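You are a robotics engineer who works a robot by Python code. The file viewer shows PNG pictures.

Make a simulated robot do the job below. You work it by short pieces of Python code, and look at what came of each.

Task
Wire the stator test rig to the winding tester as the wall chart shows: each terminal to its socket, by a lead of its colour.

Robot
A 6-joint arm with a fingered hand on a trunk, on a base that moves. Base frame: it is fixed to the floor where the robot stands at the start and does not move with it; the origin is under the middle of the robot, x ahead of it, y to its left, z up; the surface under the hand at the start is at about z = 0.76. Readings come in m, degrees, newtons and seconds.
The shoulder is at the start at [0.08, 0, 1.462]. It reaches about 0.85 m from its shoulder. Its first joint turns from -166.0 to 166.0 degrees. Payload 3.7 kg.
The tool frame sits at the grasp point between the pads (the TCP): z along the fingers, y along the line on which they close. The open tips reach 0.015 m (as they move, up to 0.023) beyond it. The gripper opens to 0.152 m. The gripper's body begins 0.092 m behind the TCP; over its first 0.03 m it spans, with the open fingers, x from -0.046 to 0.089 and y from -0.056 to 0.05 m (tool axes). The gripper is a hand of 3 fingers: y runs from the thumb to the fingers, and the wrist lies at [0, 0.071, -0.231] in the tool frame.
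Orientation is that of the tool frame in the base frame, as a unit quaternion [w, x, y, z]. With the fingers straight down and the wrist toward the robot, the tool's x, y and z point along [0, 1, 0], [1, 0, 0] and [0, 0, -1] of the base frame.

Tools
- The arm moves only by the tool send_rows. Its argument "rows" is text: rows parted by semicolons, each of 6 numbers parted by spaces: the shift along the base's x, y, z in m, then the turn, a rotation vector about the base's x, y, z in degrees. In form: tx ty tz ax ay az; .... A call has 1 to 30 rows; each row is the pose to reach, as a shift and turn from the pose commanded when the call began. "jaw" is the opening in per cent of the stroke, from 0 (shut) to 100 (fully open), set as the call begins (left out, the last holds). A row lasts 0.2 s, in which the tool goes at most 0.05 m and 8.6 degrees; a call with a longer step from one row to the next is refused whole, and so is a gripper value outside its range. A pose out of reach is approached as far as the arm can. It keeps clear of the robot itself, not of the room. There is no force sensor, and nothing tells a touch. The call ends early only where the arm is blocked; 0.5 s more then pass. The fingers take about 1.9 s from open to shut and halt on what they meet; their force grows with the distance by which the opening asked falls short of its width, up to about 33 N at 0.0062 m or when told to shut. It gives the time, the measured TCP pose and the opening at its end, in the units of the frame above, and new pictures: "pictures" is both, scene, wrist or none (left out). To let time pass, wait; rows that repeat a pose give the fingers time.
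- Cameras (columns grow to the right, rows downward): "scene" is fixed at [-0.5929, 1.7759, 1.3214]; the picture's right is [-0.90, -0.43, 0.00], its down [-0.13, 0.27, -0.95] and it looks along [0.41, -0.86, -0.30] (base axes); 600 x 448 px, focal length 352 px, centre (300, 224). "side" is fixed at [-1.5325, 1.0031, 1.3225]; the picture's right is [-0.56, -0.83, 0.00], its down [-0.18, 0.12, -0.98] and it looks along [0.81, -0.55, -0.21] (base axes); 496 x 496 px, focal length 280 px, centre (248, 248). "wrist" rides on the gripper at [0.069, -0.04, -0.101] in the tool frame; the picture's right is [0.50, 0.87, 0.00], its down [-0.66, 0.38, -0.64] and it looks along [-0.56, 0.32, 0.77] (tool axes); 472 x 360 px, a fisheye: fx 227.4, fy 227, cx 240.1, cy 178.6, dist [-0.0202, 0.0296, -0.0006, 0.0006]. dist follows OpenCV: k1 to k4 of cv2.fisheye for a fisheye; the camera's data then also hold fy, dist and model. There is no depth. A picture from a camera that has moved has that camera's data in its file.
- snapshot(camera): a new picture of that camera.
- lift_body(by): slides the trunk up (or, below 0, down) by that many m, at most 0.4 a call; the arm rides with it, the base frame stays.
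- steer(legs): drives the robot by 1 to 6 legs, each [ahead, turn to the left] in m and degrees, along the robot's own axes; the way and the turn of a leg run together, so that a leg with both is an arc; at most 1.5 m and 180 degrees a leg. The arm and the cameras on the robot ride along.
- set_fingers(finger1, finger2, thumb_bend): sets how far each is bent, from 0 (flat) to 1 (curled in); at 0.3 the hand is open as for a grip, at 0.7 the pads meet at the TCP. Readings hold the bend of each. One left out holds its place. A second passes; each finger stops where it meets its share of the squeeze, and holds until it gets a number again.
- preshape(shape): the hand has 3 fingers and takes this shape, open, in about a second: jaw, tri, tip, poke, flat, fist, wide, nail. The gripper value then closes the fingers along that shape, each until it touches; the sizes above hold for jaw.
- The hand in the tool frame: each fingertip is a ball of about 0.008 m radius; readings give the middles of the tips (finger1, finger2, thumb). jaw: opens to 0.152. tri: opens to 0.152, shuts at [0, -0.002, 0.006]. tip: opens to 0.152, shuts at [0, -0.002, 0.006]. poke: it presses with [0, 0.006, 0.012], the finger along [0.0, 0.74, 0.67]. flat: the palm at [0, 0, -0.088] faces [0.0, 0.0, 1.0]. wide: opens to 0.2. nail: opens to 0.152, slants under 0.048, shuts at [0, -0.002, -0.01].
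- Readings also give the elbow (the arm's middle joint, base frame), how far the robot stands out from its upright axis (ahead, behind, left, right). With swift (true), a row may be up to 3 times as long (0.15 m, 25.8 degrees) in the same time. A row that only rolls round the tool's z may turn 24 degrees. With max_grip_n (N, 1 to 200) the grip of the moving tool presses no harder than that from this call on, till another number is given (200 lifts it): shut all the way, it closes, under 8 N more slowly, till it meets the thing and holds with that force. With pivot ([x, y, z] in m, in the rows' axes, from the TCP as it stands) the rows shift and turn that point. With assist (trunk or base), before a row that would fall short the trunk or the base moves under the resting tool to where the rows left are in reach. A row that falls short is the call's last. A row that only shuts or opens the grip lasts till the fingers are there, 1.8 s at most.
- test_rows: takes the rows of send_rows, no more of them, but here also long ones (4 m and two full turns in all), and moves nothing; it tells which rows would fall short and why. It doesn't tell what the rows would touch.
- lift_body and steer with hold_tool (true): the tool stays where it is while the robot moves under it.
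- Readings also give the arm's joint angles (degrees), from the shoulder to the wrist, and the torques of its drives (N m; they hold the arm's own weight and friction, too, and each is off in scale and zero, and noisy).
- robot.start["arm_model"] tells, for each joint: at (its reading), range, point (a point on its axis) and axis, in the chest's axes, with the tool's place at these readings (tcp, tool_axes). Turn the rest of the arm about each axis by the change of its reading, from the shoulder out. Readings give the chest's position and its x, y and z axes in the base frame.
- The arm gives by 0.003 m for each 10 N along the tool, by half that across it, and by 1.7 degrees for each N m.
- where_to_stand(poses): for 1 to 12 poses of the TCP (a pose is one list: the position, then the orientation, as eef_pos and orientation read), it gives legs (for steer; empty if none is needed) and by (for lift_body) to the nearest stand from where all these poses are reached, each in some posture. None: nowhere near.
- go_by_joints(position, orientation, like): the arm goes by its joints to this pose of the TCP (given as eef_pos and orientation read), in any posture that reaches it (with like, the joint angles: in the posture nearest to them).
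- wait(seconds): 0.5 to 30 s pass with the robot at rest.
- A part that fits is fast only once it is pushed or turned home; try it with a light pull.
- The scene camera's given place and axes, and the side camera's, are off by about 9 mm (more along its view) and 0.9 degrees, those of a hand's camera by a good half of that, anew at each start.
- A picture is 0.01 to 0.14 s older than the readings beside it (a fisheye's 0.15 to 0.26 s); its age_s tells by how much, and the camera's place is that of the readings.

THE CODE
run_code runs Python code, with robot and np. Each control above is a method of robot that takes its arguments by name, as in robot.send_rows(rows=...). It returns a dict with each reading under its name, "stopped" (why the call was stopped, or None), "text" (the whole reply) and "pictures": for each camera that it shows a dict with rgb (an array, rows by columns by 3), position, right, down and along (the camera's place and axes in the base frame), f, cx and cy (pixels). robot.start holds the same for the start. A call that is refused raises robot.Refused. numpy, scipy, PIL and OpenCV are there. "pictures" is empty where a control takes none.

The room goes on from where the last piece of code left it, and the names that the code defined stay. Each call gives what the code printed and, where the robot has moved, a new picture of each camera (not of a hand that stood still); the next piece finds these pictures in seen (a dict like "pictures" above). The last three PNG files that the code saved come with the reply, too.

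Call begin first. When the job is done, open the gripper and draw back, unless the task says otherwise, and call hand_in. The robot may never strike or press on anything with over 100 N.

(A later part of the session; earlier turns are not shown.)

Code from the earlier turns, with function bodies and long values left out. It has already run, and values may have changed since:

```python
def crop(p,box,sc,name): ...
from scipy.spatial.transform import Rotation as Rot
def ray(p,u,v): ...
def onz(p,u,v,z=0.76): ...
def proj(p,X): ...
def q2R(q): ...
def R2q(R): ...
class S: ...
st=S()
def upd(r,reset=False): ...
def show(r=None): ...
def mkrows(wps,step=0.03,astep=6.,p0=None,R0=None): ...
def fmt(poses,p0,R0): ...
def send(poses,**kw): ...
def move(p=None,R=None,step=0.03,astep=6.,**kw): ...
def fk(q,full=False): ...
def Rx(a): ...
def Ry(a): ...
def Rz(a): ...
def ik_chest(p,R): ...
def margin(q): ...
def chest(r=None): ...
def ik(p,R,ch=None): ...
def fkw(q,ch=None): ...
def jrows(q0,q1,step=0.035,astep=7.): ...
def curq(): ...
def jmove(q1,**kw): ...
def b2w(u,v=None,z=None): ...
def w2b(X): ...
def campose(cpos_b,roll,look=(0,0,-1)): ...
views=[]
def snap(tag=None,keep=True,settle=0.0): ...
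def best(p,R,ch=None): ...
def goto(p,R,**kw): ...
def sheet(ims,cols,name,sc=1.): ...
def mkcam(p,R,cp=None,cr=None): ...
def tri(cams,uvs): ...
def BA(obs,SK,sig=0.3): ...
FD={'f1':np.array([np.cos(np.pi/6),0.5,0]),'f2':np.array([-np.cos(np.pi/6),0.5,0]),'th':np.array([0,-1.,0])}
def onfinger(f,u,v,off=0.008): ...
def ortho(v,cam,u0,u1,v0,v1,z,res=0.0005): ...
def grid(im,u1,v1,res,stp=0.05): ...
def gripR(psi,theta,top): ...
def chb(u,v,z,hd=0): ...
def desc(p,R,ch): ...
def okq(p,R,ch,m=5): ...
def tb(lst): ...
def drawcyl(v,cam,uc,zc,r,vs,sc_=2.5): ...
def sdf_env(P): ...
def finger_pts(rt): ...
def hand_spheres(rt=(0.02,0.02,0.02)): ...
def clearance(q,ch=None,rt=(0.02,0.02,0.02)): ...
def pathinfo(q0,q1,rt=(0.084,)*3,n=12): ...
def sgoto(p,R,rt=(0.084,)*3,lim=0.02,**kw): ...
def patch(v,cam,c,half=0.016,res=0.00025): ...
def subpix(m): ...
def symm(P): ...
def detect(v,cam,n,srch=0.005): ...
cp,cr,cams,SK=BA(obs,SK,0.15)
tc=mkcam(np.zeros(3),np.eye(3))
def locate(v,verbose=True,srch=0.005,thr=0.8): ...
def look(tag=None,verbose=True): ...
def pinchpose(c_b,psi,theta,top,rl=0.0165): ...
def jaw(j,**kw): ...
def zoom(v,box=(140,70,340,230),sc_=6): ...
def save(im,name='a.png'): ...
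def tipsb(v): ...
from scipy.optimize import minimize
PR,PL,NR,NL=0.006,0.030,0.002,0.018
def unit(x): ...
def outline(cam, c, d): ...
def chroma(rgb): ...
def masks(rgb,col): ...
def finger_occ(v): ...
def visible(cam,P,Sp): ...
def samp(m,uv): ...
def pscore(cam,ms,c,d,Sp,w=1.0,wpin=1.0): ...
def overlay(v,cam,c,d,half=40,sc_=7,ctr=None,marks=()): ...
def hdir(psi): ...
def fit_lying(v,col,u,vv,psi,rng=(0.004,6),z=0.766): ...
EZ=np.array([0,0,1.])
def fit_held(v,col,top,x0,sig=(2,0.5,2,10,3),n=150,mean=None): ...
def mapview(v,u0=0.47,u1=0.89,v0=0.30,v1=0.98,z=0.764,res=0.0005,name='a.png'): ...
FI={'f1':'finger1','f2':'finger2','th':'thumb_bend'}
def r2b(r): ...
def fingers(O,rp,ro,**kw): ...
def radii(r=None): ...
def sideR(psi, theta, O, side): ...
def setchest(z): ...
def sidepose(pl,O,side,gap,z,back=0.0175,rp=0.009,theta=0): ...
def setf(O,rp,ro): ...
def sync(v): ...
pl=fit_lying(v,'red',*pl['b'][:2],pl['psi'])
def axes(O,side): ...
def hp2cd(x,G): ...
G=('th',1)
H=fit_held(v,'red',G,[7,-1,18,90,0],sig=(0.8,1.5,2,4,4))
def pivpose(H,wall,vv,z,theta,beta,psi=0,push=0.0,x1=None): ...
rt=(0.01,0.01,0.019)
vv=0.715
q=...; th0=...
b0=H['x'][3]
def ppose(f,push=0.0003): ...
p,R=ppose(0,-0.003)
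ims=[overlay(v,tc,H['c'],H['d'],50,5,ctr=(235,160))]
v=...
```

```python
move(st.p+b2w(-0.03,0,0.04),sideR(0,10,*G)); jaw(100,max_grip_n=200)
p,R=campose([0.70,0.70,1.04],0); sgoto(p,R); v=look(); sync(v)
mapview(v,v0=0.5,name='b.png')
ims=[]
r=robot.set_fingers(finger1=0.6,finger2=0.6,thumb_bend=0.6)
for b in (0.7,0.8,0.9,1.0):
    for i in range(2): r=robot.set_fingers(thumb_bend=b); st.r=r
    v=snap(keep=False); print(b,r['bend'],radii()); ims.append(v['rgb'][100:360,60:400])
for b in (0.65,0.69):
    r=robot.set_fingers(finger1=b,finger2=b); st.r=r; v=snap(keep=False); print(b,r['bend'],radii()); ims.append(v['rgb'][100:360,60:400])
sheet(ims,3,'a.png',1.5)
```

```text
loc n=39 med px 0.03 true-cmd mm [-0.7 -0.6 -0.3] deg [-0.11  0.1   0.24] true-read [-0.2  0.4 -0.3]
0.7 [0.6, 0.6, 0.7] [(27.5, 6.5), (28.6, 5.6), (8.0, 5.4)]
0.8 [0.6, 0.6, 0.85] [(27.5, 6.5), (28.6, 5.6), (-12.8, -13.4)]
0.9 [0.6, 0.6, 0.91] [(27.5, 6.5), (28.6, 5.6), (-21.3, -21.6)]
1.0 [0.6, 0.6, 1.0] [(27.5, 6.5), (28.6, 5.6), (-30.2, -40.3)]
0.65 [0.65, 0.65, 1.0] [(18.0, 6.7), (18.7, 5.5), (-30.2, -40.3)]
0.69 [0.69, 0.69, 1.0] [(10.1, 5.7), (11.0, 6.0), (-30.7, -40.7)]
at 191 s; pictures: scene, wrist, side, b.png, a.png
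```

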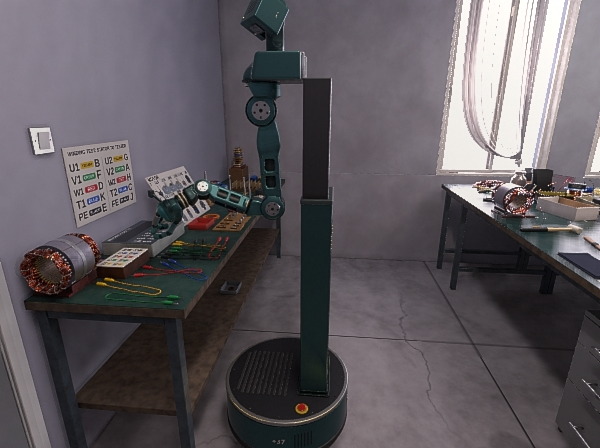

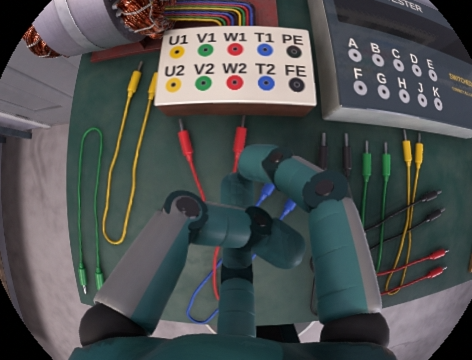

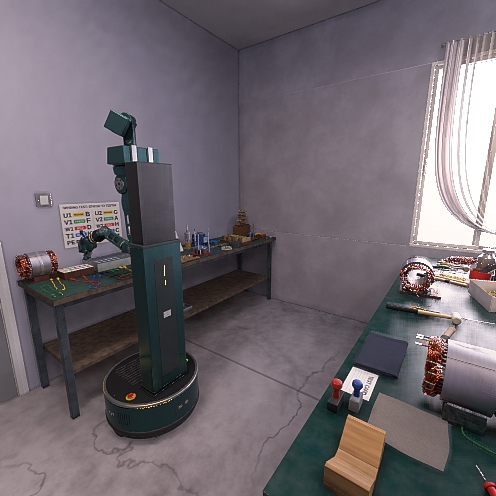

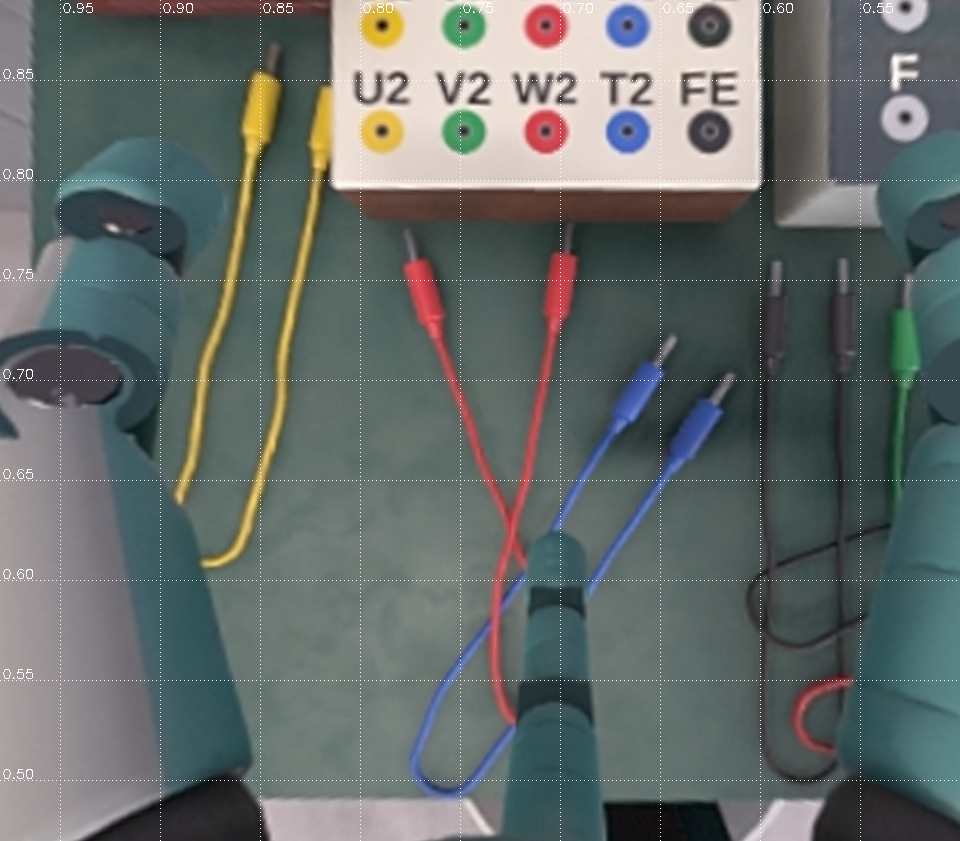

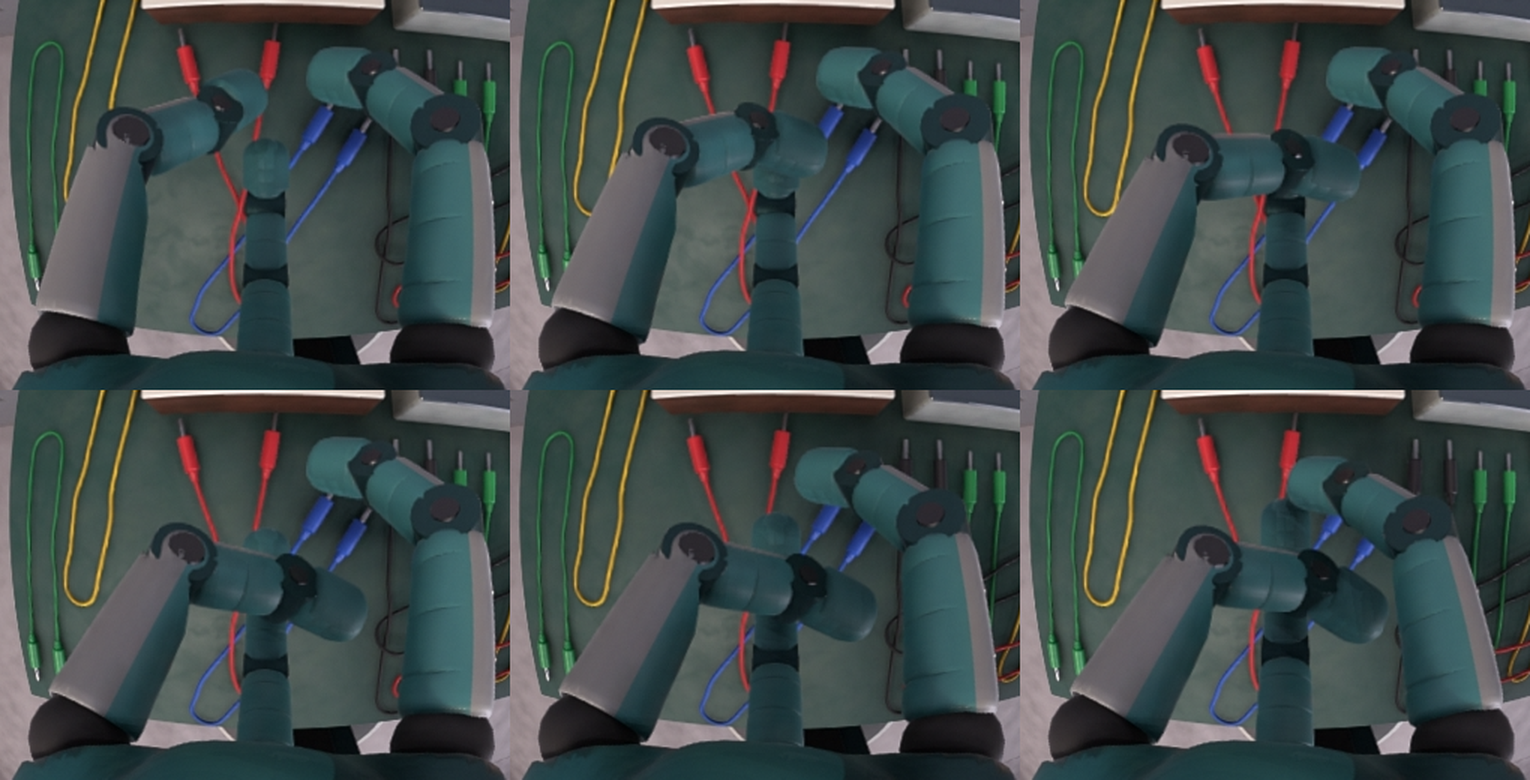

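```python
_fp=finger_pts
def finger_pts(rt):
    if rt>-0.02: return _fp(rt)
    tip=np.array([-0.030,-0.040]); dip=np.array([-0.011,-0.031]); pip=np.array([0.024,-0.034]); mcp=np.array([0.036,-0.092])
    return [(tip,0.0085),((tip+dip)/2,0.010),(dip,0.011),(dip*.67+pip*.33,0.011),(dip*.33+pip*.67,0.011),(pip,0.013),(pip*.67+mcp*.33,0.013),(pip*.33+mcp*.67,0.013),(mcp,0.014)]
def finger_occ(v):
    S_=[]
    for f,tp in zip(('f1','f2','th'),v['tips']):
        tp=np.array(tp); r_=tp@FD[f]; pts=finger_pts(r_)
        for k,((a,z),rad) in enumerate(pts):
            X=FD[f]*a+[0,0,z]+(np.array([0,0,tp[2]-0.006]) if k<2 and r_>-0.02 else 0); S_.append(list(X)+[rad+(0.001 if k<2 else 0.0)])
    return np.array(S_)
def rts(top,r): return tuple(-0.03 if f==top else r for f in FD)
def hp2cd(x,top):
    t=FD[top]; l=np.cross(EZ,t); b,g=np.radians(x[3]),np.radians(x[4])
    d0=np.sin(b)*t+np.cos(b)*EZ; n=np.cos(b)*t-np.sin(b)*EZ
    d=d0*np.cos(g)+l*np.sin(g); P=-0.0065*t+EZ*0.006+n*x[0]/1000+l*x[1]/1000
    return P+d*x[2]/1000,d,P
def cd2hp(c,d,top):
    t=FD[top]; l=np.cross(EZ,t); b=np.arctan2(d@t,d@EZ); g=np.arcsin(d@l); d0=np.sin(b)*t+np.cos(b)*EZ; n=np.cos(b)*t-np.sin(b)*EZ
    O=-0.0065*t+EZ*0.006; s_=((c-O)@d0)/np.cos(g); P=c-d*s_-O
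    return np.array([P@n*1000,P@l*1000,s_*1000,np.degrees(b),np.degrees(g)])
def inspose(c,d,top,tipw,lam):
    # hand leaning toward bench heading lam, plug pointing straight down, its pin's end at tipw
    t=FD[top]; n=unit(t-d*(t@d)); a=hdir(lam); k=-EZ
    R=np.array([k,a,np.cross(k,a)]).T@np.array([d,n,np.cross(d,n)])
    return np.asarray(tipw)-R@(c+d*NL),R
def track(poses,ch=None,q0=None,rt=None):
    q=np.array(curq() if q0 is None else q0); mg=999; jump=0; cl={}; qs=[]
    for p,R in poses:
        so=ik(p,R,ch)
        if not so: return None
        q1=min(so,key=lambda s_:np.abs(s_-q).max()); jump=max(jump,np.abs(q1-q).max()); q=q1; mg=min(mg,margin(q)); qs.append(q)
    if rt is not None:
        cs=[clearance(q,ch,rt) for q in qs[::2]+qs[-1:]]; cl={k:min(c[k] for c in cs) for k in cs[0]}
    return dict(margin=round(mg,1),jump=round(jump,1),q=np.round(q),cl=cl)
v=views[-1]
pl=fit_lying(v,'red',0.7625,0.698,-8); print(pl['b'],pl['psi'],pl['score'])
def pickpose(pl,top,zt,r,back=0.020,theta=45):
    Gp=pl['c']-pl['d']*back; R=gripR(pl['psi'],theta,top)
    loc=-FD[top]*0.0065+EZ*0.006; p=Gp-R@loc
    p[2]=zt-(R@(-FD[top]*r/2+EZ*0.006))[2]
    return p,R
c0,d0,_=hp2cd([-3.4,0,20,45,0],'th')
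for zc in (1.28,1.34,1.40):
    ch=chb(0.221,0.61,zc); print(zc,'pick',desc(*pickpose(pl,'th',0.77,0.02),ch),'   f1:',desc(*pickpose(pl,'f1',0.77,0.02),ch))
    print('   ',[(n,desc(*inspose(c0,d0,'th',SK[n]+[0,0,0.01],180),ch)) for n in('U1','W1','PE','B','E','U2','FE','K')])
```

```text
[0.76150683 0.69770697 0.766     ] -9.080737985604161 45.005287170410156
1.28 pick -84,-37,-93 e93 | 95,37,86 e93    f1: 26,-73,64 e103
    [('U1', '-1,-108,20 e83'), ('W1', '-1,-110,12 e89'), ('PE', '0,-111,3 e92'), ('B', '0,-112,-10 e91'), ('E', '2,-109,-22 e82'), ('U2', '-2,-113,22 e95'), ('FE', '-'), ('K', '2,-114,-24 e94')]
1.34 pick -101,-38,-71 e77 | 78,38,108 e77    f1: 28,-62,58 e90
    [('U1', '-1,-96,21 e73'), ('W1', '-1,-98,12 e79'), ('PE', '0,-99,3 e82'), ('B', '0,-101,-10 e82'), ('E', '1,-97,-23 e73'), ('U2', '-2,-101,23 e85'), ('FE', '0,-104,4 e94'), ('K', '2,-102,-25 e85')]
1.4 pick -119,-44,-47 e54 | 60,44,132 e54    f1: 33,-50,49 e74 | -146,50,-130 e74
    [('U1', '-1,-83,21 e59'), ('W1', '-1,-85,12 e66'), ('PE', '0,-87,3 e70'), ('B', '0,-88,-10 e70'), ('E', '1,-84,-23 e59'), ('U2', '-2,-88,23 e73'), ('FE', '0,-91,4 e82'), ('K', '2,-90,-25 e73')]
at 191 s; pictures: none, as the robot has not moved
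```

```python
def pinchers(top,r,curl=False):
    a={FI[f]:float(r2b(r)) for f in FD if f!=top}
    if curl: a[FI[top]]=1.0
    rr=robot.set_fingers(**a); st.r=rr; return rr
def pr(top): return [x[0] for x,f in zip(radii(),FD) if f!=top]
def setp(top,r,curl=False,tol=1.5):
    for i in range(4):
        pinchers(top,r,curl)
        if all(abs(x-1000*r-0.7)<tol for x in pr(top)) and (not curl or st.r['bend'][list(FD).index(top)]>0.97): break
    return pr(top)
def jgoto(p,R,q,rt,lim=0.012,**kw):
    pi=pathinfo(curq(),q,rt,16)
    if min(x[0] for x in pi.values())<lim: raise RuntimeError('clearance %s'%pi)
    ps=jrows(curq(),q,kw.pop('step',0.03),kw.pop('astep',6.)); ps[-1]=(np.asarray(p,float),R)
    r=send(ps,**kw); dq=np.abs(np.array(r['joint angles'])-q).max()
    if dq>8: print('posture differs',r['joint angles'],np.round(q))
    return r
print(setp('th',0.0215,True))
p,R=pickpose(pl,'th',0.85,0.0225); p=p+b2w(-0.03,0,0.0); so=ik(p,R); print(np.round(so),curq().round())
for q in so: print(pathinfo(curq(),q,rts('th',0.022),16))
```

```text
[23.0, 23.3]
[[ -32.  -10.    0.  103.  -79.  -41. -100.]
 [ -32.  -10.    0.  103.  101.   41.   80.]] [ -8. -11.   0. 123.  35. -52. 107.]
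{'arm': (0.163, 'table'), 'fing': (0.07, 'table'), 'body': (0.086, 'table')}
{'arm': (0.163, 'table'), 'fing': (0.071, 'rig'), 'body': (0.14, 'table')}
at 192 s; pictures: scene, wrist, side
```

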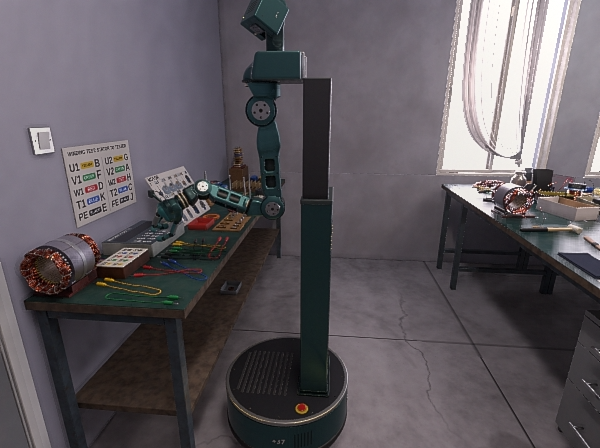

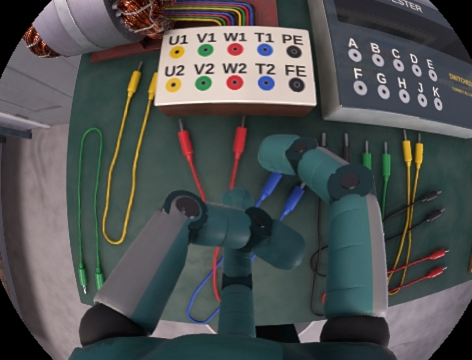

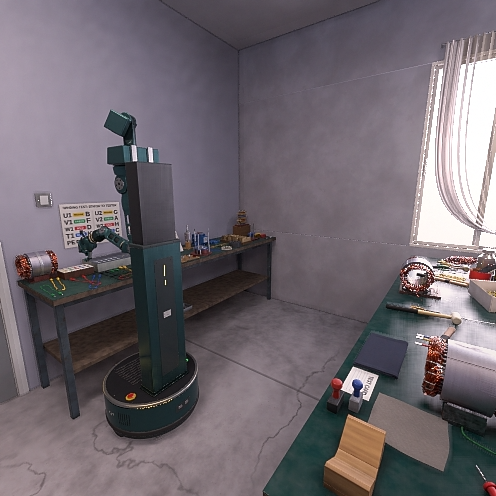

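```python
def negq(p,R,ch=None):
    so=[q for q in ik(p,R,ch) if q[5]<0 and margin(q)>0]; return so[0] if so else None
p,R=pickpose(pl,'th',0.83,0.0225); p=p+b2w(-0.012,0,0.0)
jgoto(p,R,negq(p,R),rts('th',0.022)); show()
v=look(); sync(v); pl=fit_lying(v,'red',*pl['b'][:2],pl['psi']); print(pl['b'],pl['psi'],pl['score'])
ims=[overlay(v,v['cam'],pl['c'],pl['d'],60,5)]
move(*pickpose(pl,'th',0.785,0.023),step=0.015)
v=look(); sync(v); pl2=fit_lying(v,'red',*pl['b'][:2],pl['psi']); print(pl2['b'],pl2['psi'],pl2['score'],v['q'])
ims+=[overlay(v,v['cam'],pl2['c'],pl2['d'],60,5)]; sheet(ims,2,'a.png')
```

```text
{'t': 203.1, 'stopped': None, 'eef_pos': [0.4473, 0.9088, 0.8421], 'orientation': [-0.294, 0.712, -0.589, 0.243], 'gripper_width': 0.038, 'bend': [0.62, 0.62, 1.0], 'joint angles': [-29.3, -7.2, 0.0, 95.5, -83.8, -38.8, -93.8], 'robot x, y, heading': [-0.0048, 0.6454, 20.4]}
loc n=19 med px 0.04 true-cmd mm [ 0.9  0.8 -0.6] deg [ 0.12  0.2  -0.03] true-read [-0.1  0.6 -0.6]
[0.76001297 0.69611244 0.766     ] -1.211804324994371 19.013683319091797
loc n=20 med px 0.05 true-cmd mm [-0.  -0.  -0.8] deg [ 0.12 -0.26 -0.13] true-read [-0.3 -0.2 -0.2]
[0.762405   0.69742032 0.766     ] -11.519415049623987 35.05660629272461 [-21.6, -6.8, 0.0, 84.8, -105.6, -24.1, -70.8]
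at 205 s; pictures: scene, wrist, side, a.png
```

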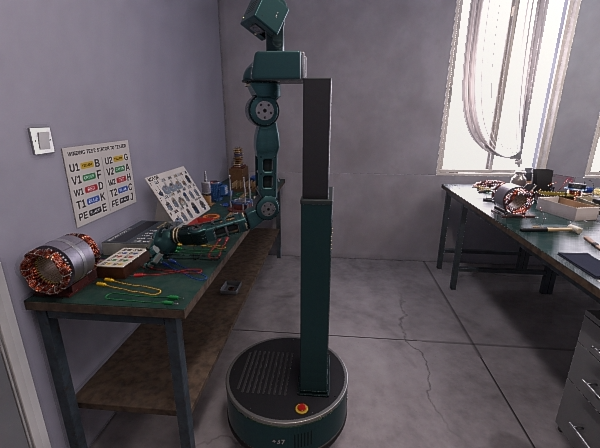

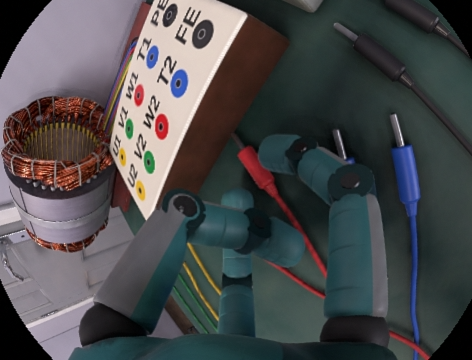

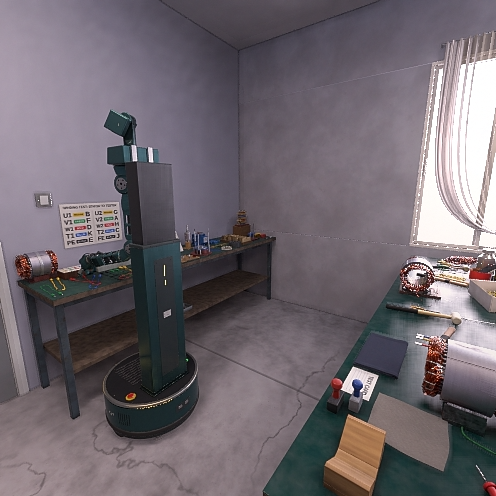

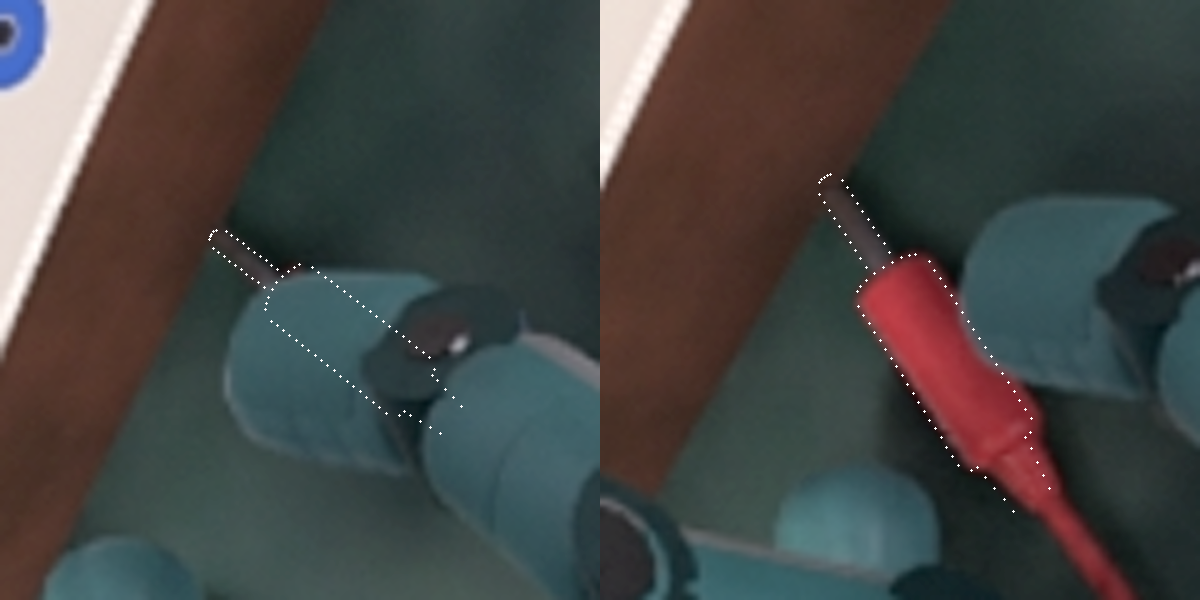

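```python
def fit_multi(vs,col,pl,z=0.766):
    D=[]
    for v in vs:
        Sp=finger_occ(v); Sp[:,:3]=v['p']+Sp[:,:3]@v['R'].T; D.append((v['cam'],masks(v['rgb'],col),Sp))
    def f(x,w):
        d=hdir(x[2]); c=b2w(x[0]/1000,x[1]/1000,z)+d*0.015
        return -sum(pscore(cam,ms,c,d,Sp,w) for cam,ms,Sp in D)
    m=w2b(pl['c']-pl['d']*0.015); x=np.array([m[0]*1000,m[1]*1000,pl['psi']])
    for w in(2.5,1.2): o=minimize(f,x,args=(w,),method='Nelder-Mead',options=dict(initial_simplex=x+np.vstack([np.zeros(3),np.diag([1,1,2.])]),xatol=0.03,fatol=0.02)); x=o.x
    d=hdir(x[2]); c=b2w(x[0]/1000,x[1]/1000,z)+d*0.015
    return dict(c=c,d=d,psi=x[2],score=-o.fun,b=w2b(c),col=col)
vo=[x for x in views if x.get('nf',0)==39][-1]
pl=fit_multi([vo,v],'red',pl2); print(pl['b'],pl['psi'],pl['score'])
move(*pickpose(pl,'th',0.778,0.023),step=0.008,astep=3); v=look(); sync(v)
move(*pickpose(pl,'th',0.7698,0.023),step=0.004,max_grip_n=10)
v=look(); ims=[overlay(v,v['cam'],pl['c'],pl['d'],45,5)]; print(tipsb(v))
pinchers('th',0.017); print(radii()); move(*pickpose(pl,'th',0.7690,0.0175))
v=look(); ims+=[overlay(v,v['cam'],pl['c'],pl['d'],45,5)]; print(tipsb(v))
move(*pickpose(pl,'th',0.7690,0.0150))
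pinchers('th',0.007); print(radii()); st.r=robot.wait(seconds=0.5); print(radii())
vg=look(); print(tipsb(vg)); plg=fit_multi([vg],'red',pl); print(plg['b'],plg['psi'],plg['score']); ims+=[overlay(vg,vg['cam'],plg['c'],plg['d'],45,5)]
xg=cd2hp(vg['R'].T@(plg['c']-vg['p']),vg['R'].T@plg['d'],'th'); print(xg.round(1))
sheet(ims,3,'a.png')
```

```text
[0.7623387  0.69732516 0.766     ] -10.767299913139816 78.84706115722656
loc n=20 med px 0.05 true-cmd mm [-0.3 -0.5  0.4] deg [-0.24 -0.08  0.19] true-read [ 0.4 -1.1  0.6]
loc n=19 med px 0.05 true-cmd mm [ 0.3 -0.   0.1] deg [ 0.29 -0.07 -0.22] true-read [ 0.4 -0.2 -0.1]
[[0.7351 0.6826 0.77  ]
 [0.7433 0.7215 0.7697]
 [0.6947 0.7105 0.7891]]
[(18.1, 6.4), (18.4, 5.6), (-30.2, -39.9)]
loc n=19 med px 0.04 true-cmd mm [ 0.1 -0.2  0.4] deg [ 0.26 -0.08 -0.22] true-read [ 1.1  0.2 -0.2]
[[0.7398 0.687  0.7688]
 [0.7445 0.7163 0.7686]
 [0.6945 0.7103 0.7866]]
[(13.9, 6.1), (14.1, 7.1), (-28.7, -40.0)]
[(13.3, 6.3), (14.1, 7.1), (-27.7, -40.7)]
loc n=19 med px 0.05 true-cmd mm [-0.6  0.   0.5] deg [ 0.25 -0.06 -0.24] true-read [ 0.5 -0.4 -0.1]
[[0.74   0.6898 0.7698]
 [0.7451 0.7132 0.7694]
 [0.6943 0.7104 0.7888]]
[0.76263402 0.69684361 0.766     ] -10.378797308770729 35.381004333496094
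[-4.2  0.5 21.  45.  -0.6]
at 213 s; pictures: scene, wrist, side, a.png
```

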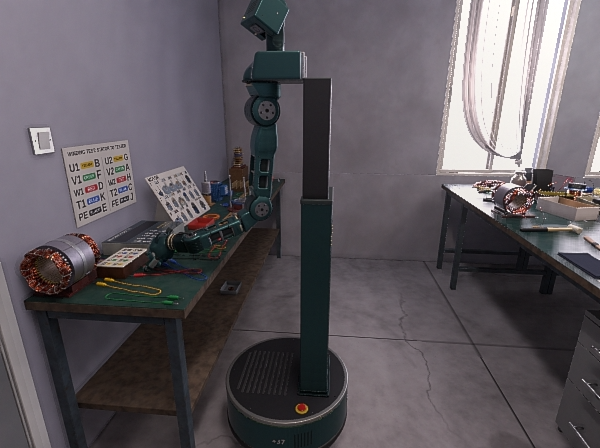

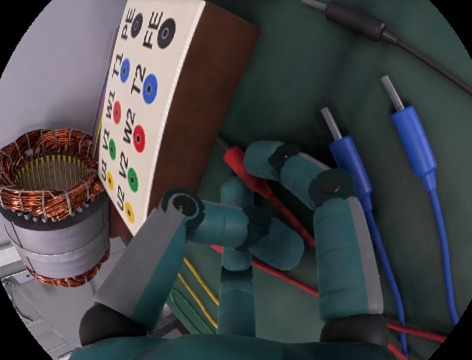

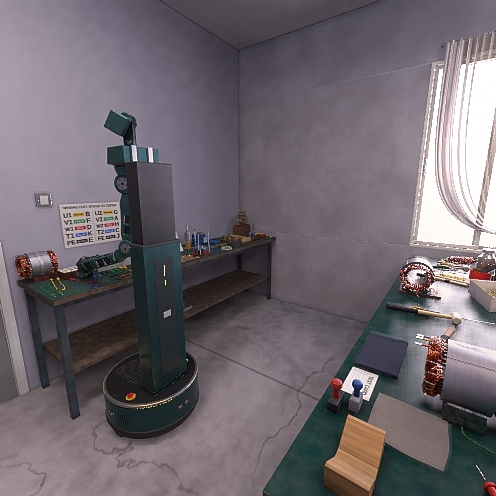

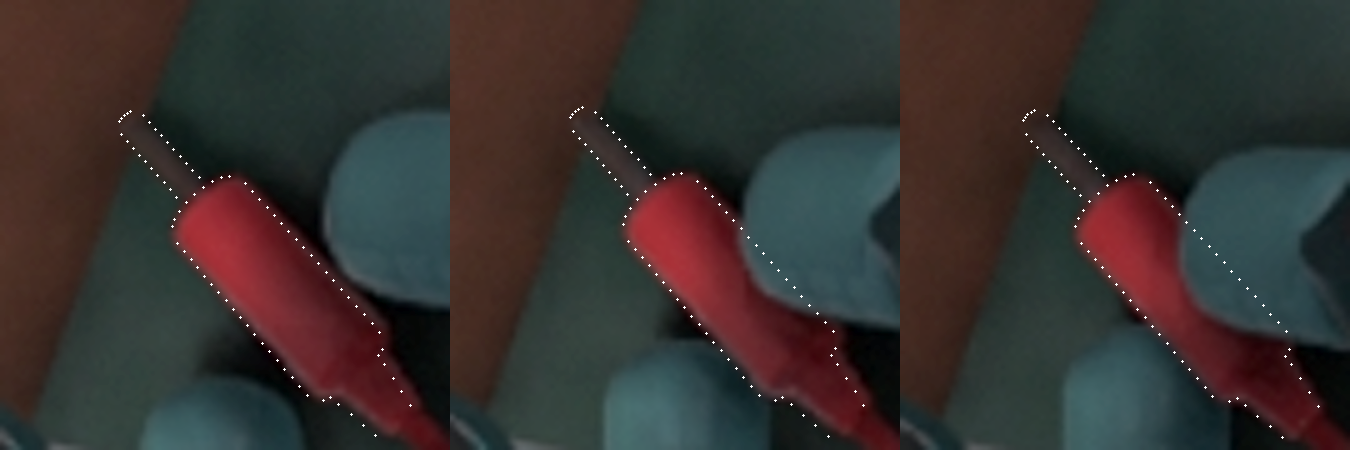

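```python
move(st.p+b2w(-0.004,0,0.015),step=0.005); v=look(); print(radii())
H=fit_held(v,'red','th',xg,sig=(0.7,0.5,0.7,4,1.5),n=40); print(H['x'].round(1),H['score'])
save(overlay(v,tc,H['c'],H['d'],50,6,ctr=(245,165)))
def rollpath(p0,R0,p1,R1,sign,n=30,P=None):
    # interpolate the tool z by the short way, and roll about it in the given sense
    z0,z1=R0[:,2],R1[:,2]; ax=np.cross(z0,z1); an=np.arctan2(np.linalg.norm(ax),z0@z1); ax=ax/(np.linalg.norm(ax)+1e-12)
    M=(Rot.from_rotvec(ax*an).as_matrix()@R0).T@R1; ro=np.arctan2(M[1,0],M[0,0])
    if sign and np.sign(ro)!=sign: ro+=sign*2*np.pi
    n=max(n,int(np.degrees(abs(ro)+an)/6.5)+1,int(np.linalg.norm(p1-p0)/0.02)+1)
    return [(p0+(p1-p0)*s_,Rot.from_rotvec(ax*an*s_).as_matrix()@R0@Rz(np.degrees(ro*s_))) for s_ in np.arange(1,n+1)/n]
pa=st.p+b2w(0.0,0,0.09); pi_,Ri=inspose(H['c'],H['d'],'th',SK['W1']+b2w(-0.06,0,0.06),180)
for sg in(1,-1):
    ps=mkrows([(pa,st.R)],0.015)+rollpath(pa,st.R,pi_,Ri,sg); print(sg,len(ps),track(ps,rt=rts('th',0.014)))
```

```text
loc n=20 med px 0.05 true-cmd mm [-0.1 -0.1 -0. ] deg [ 0.28 -0.07 -0.22] true-read [ 0.2 -0.1  0.7]
[(13.3, 6.3), (14.1, 7.1), (-27.8, -41.6)]
[-4.4  0.7 20.9 43.8 -1.5] 33.64326191947117
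1 36 {'margin': np.float64(-1.6), 'jump': np.float64(5.3), 'q': array([ -13.,   17.,    0.,  103.,    1., -116.,   12.]), 'cl': {'arm': (0.109, 'table'), 'fing': (0.03, 'table'), 'body': (0.087, 'table')}}
-1 37 {'margin': np.float64(-1.6), 'jump': np.float64(196.9), 'q': array([ -13.,   17.,    0.,  103.,    1., -116.,   12.]), 'cl': {'arm': (0.109, 'table'), 'fing': (0.03, 'table'), 'body': (0.087, 'table')}}
at 215 s; pictures: scene, wrist, side, a.png
```

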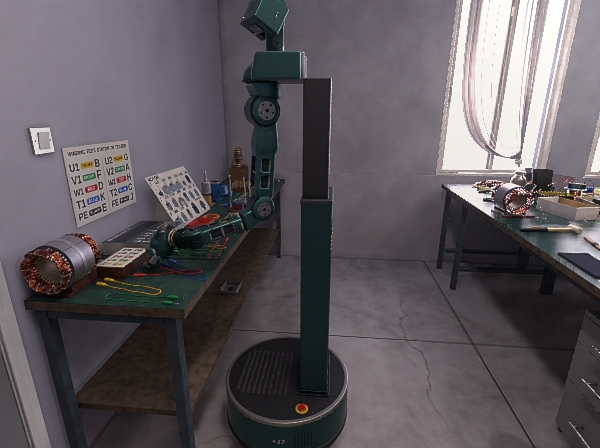

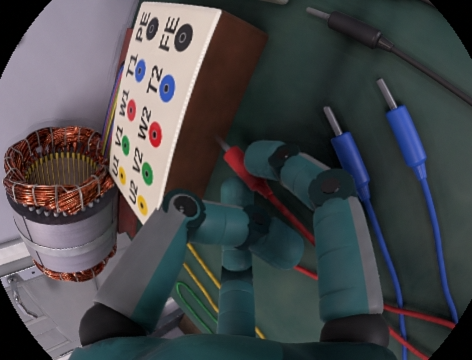

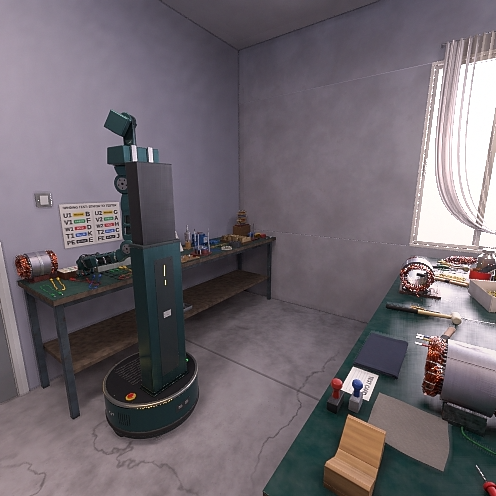

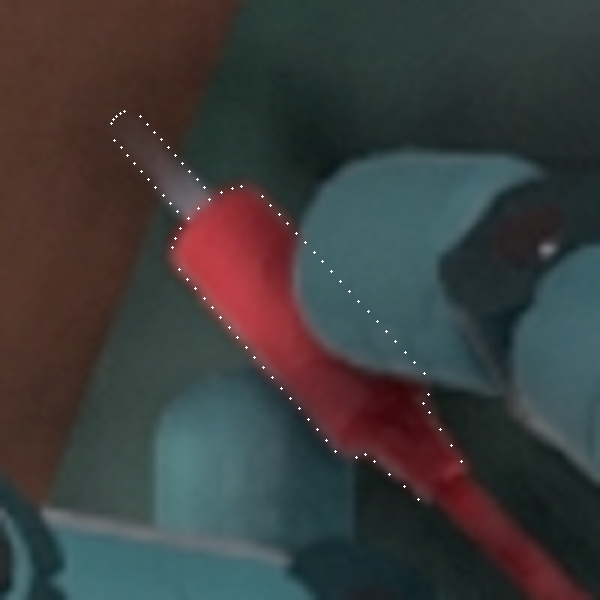

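```python
pa=st.p+b2w(0.0,0,0.09); pi_,Ri=inspose(H['c'],H['d'],'th',SK['W1']+b2w(-0.02,0,0.035),180)
ps=mkrows([(pa,st.R)],0.015)+rollpath(pa,st.R,pi_,Ri,1,36); tr=track(ps,rt=rts('th',0.014)); print(len(ps),tr)
assert tr['margin']>3
send(ps[:24]); v1=look(); print(radii())
send(ps[24:]); v=look(); print(radii())
H1=fit_held(v,'red','th',H['x'],sig=(0.7,0.5,0.7,4,1.5),n=40); print(H1['x'].round(1),H1['score'])
save(np.hstack([overlay(v1,tc,H['c'],H['d'],60,5,ctr=(235,165)),overlay(v,tc,H1['c'],H1['d'],60,5,ctr=(235,165))]))
```

```text
42 {'margin': np.float64(6.2), 'jump': np.float64(5.3), 'q': array([ -12.,   22.,    0.,   90.,    1., -107.,   11.]), 'cl': {'arm': (0.109, 'table'), 'fing': (0.03, 'table'), 'body': (0.087, 'table')}}
loc n=21 med px 0.04 true-cmd mm [ 0.3 -0.1  0.4] deg [ 0.49  0.17 -0.18] true-read [-0.2  0.6  0.9]
[(11.0, 6.6), (11.8, 7.2), (-27.6, -44.4)]
loc n=17 med px 0.04 true-cmd mm [ 0.  -0.3  0.3] deg [ 0.18 -0.25 -0.16] true-read [-0.6 -1.3  0. ]
[(11.0, 6.6), (11.8, 7.2), (-27.6, -44.4)]
[-4.4  0.7 20.9 44.3 -1.6] -0.026738986323594886
at 225 s; pictures: scene, wrist, side, a.png
```

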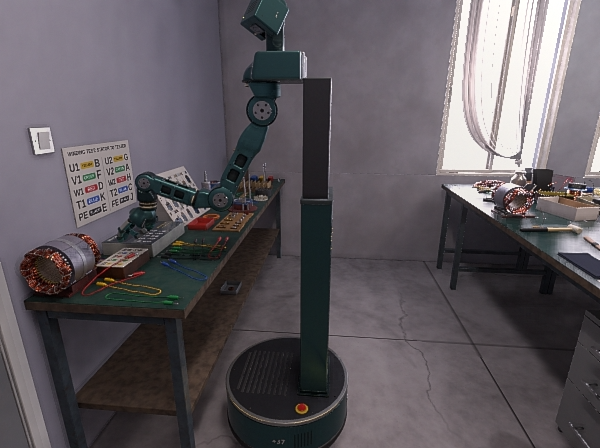

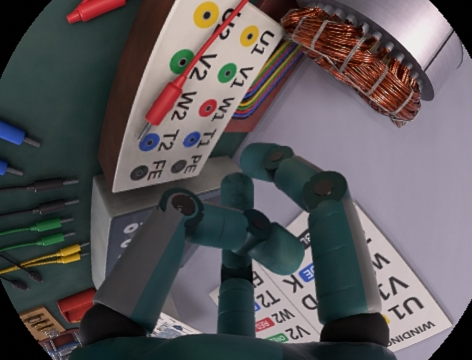

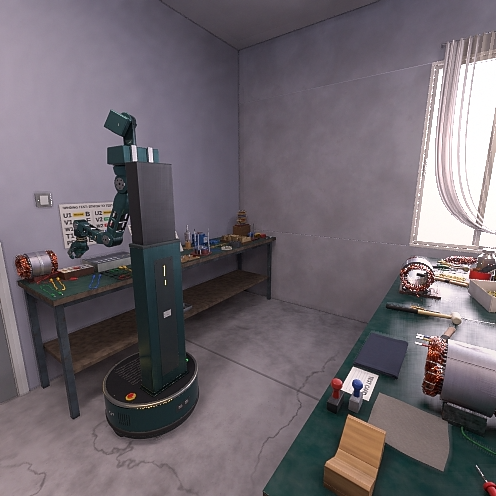

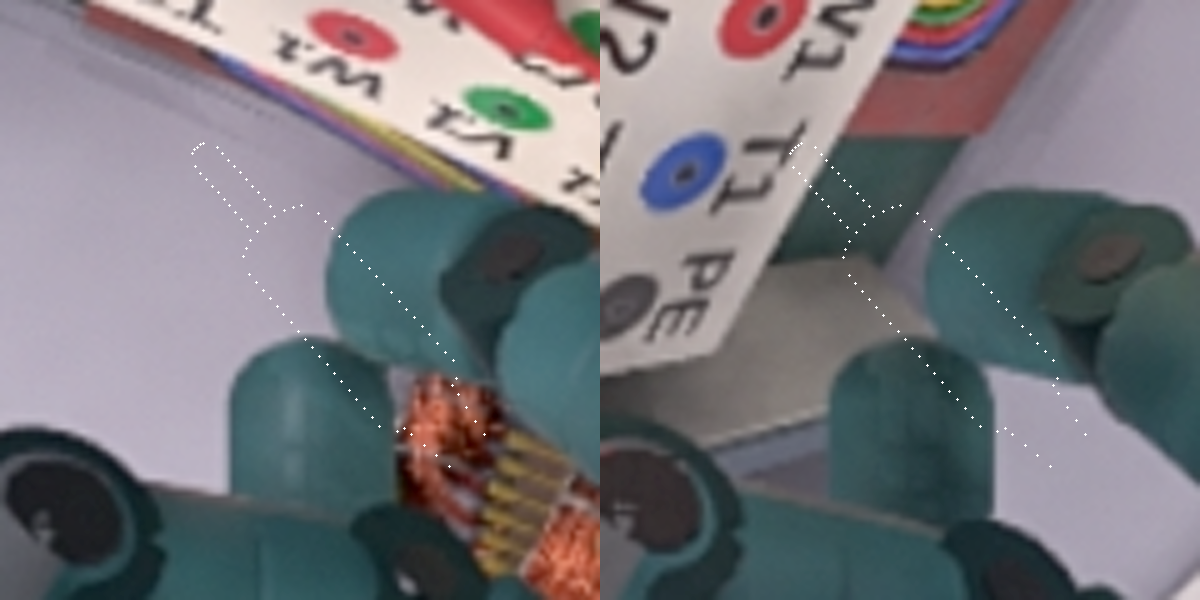

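```python
move(st.p+b2w(0,0,0.04)); jaw(100,max_grip_n=200)
def overhead(u=0.70,vv=0.70,z=1.04,roll=0,**kw):
    p,R=campose([u,vv,z],roll); jgoto(p,R,negq(p,R),(0.084,)*3,lim=0.02); v=look(); sync(v); return v
p,R=campose([0.70,0.74,1.05],0); print(pathinfo(curq(),negq(p,R)))
v=overhead(0.70,0.74,1.05)
mapview(v,v0=0.5)
```

```text
{'arm': (0.208, 'table'), 'fing': (0.036, 'rig'), 'body': (0.14, 'stator')}
loc n=32 med px 0.03 true-cmd mm [-0.6  0.3  0.2] deg [-0.02 -0.08 -0.04] true-read [ 0.8 -1.2  0.8]
at 233 s; pictures: scene, wrist, side, a.png
```

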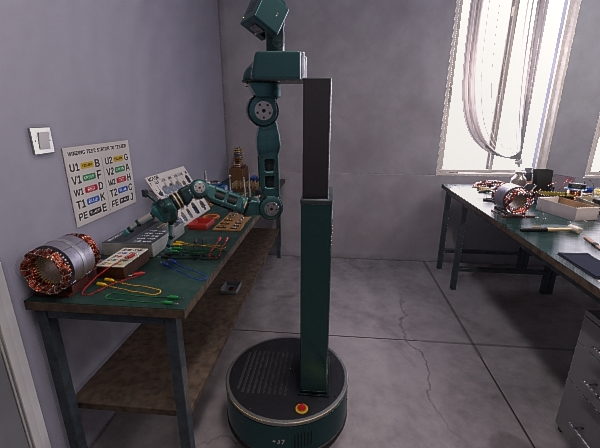

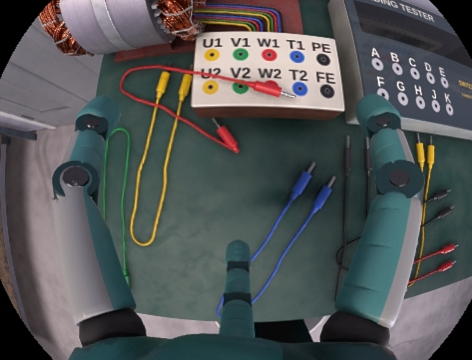

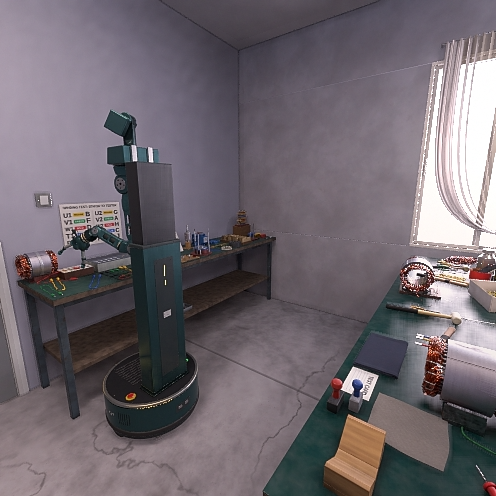

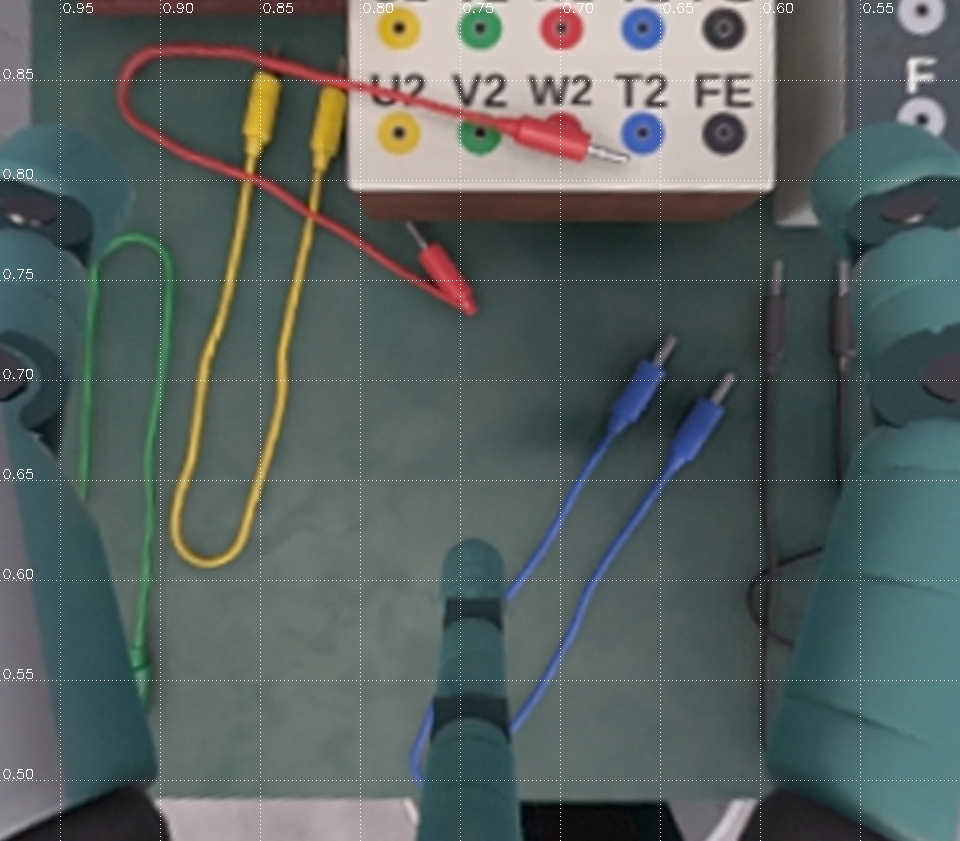

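```python
va=overhead(0.74,0.80,1.02,5)
p,R=campose([0.60,0.78,0.97],0,(0.8,0,-1)); q=negq(p,R); print(q,pathinfo(curq(),q))
jgoto(p,R,q,(0.084,)*3,lim=0.02); vb=look()
save(np.hstack([zoom(va,(100,40,340,220),3.2),zoom(vb,(100,40,340,220),3.2)]))
sc2=robot.snapshot(camera='scene')['pictures']['scene']; crop(sc2,(60,235,200,315),8,'b.png')
```

```text
loc n=17 med px 0.04 true-cmd mm [ 0.4  0.1 -0.1] deg [ 0.15  0.13 -0.26] true-read [-0.4  1.4 -0.8]
Traceback (most recent call last):
  File "code45", line 3, in <module>
    p,R=campose([0.60,0.78,0.97],0,(0.8,0,-1)); q=negq(p,R); print(q,pathinfo(curq(),q))
                                                                     ~~~~~~~~^^^^^^^^^^
  File "code16", line 5, in pathinfo
    cs=[clearance(np.array(q0)+(np.array(q1)-q0)*i/n,rt=rt) for i in range(n+1)]
                                ~~~~~~~~~~~~^~~
TypeError: unsupported operand type(s) for -: 'NoneType' and 'float'
at 235 s; pictures: scene, wrist, side
```

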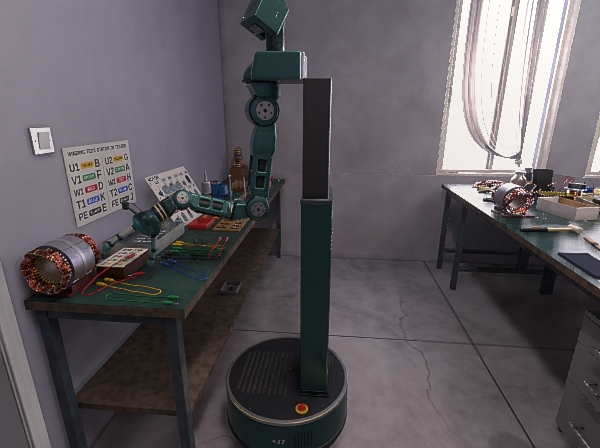

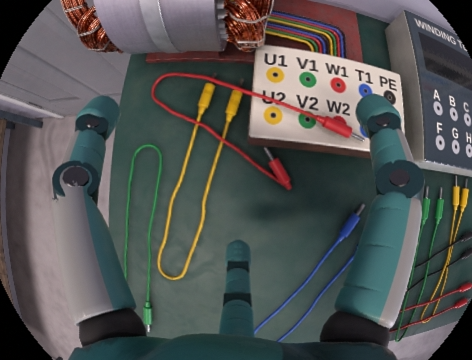

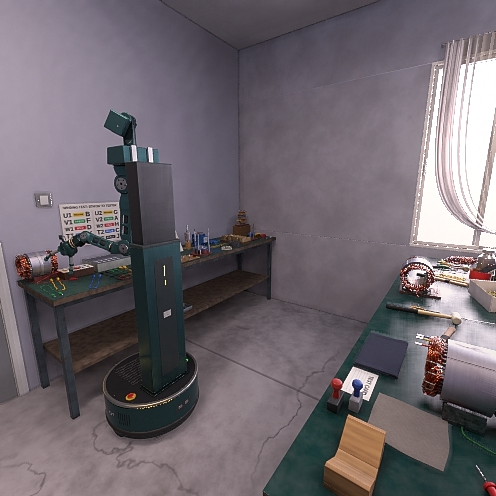

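```python
save(zoom(va,(130,50,390,230),5))
sc2=seen['scene']; crop(sc2,(60,235,200,315),8,'b.png')
```

```text
at 235 s; pictures: a.png, b.png
```

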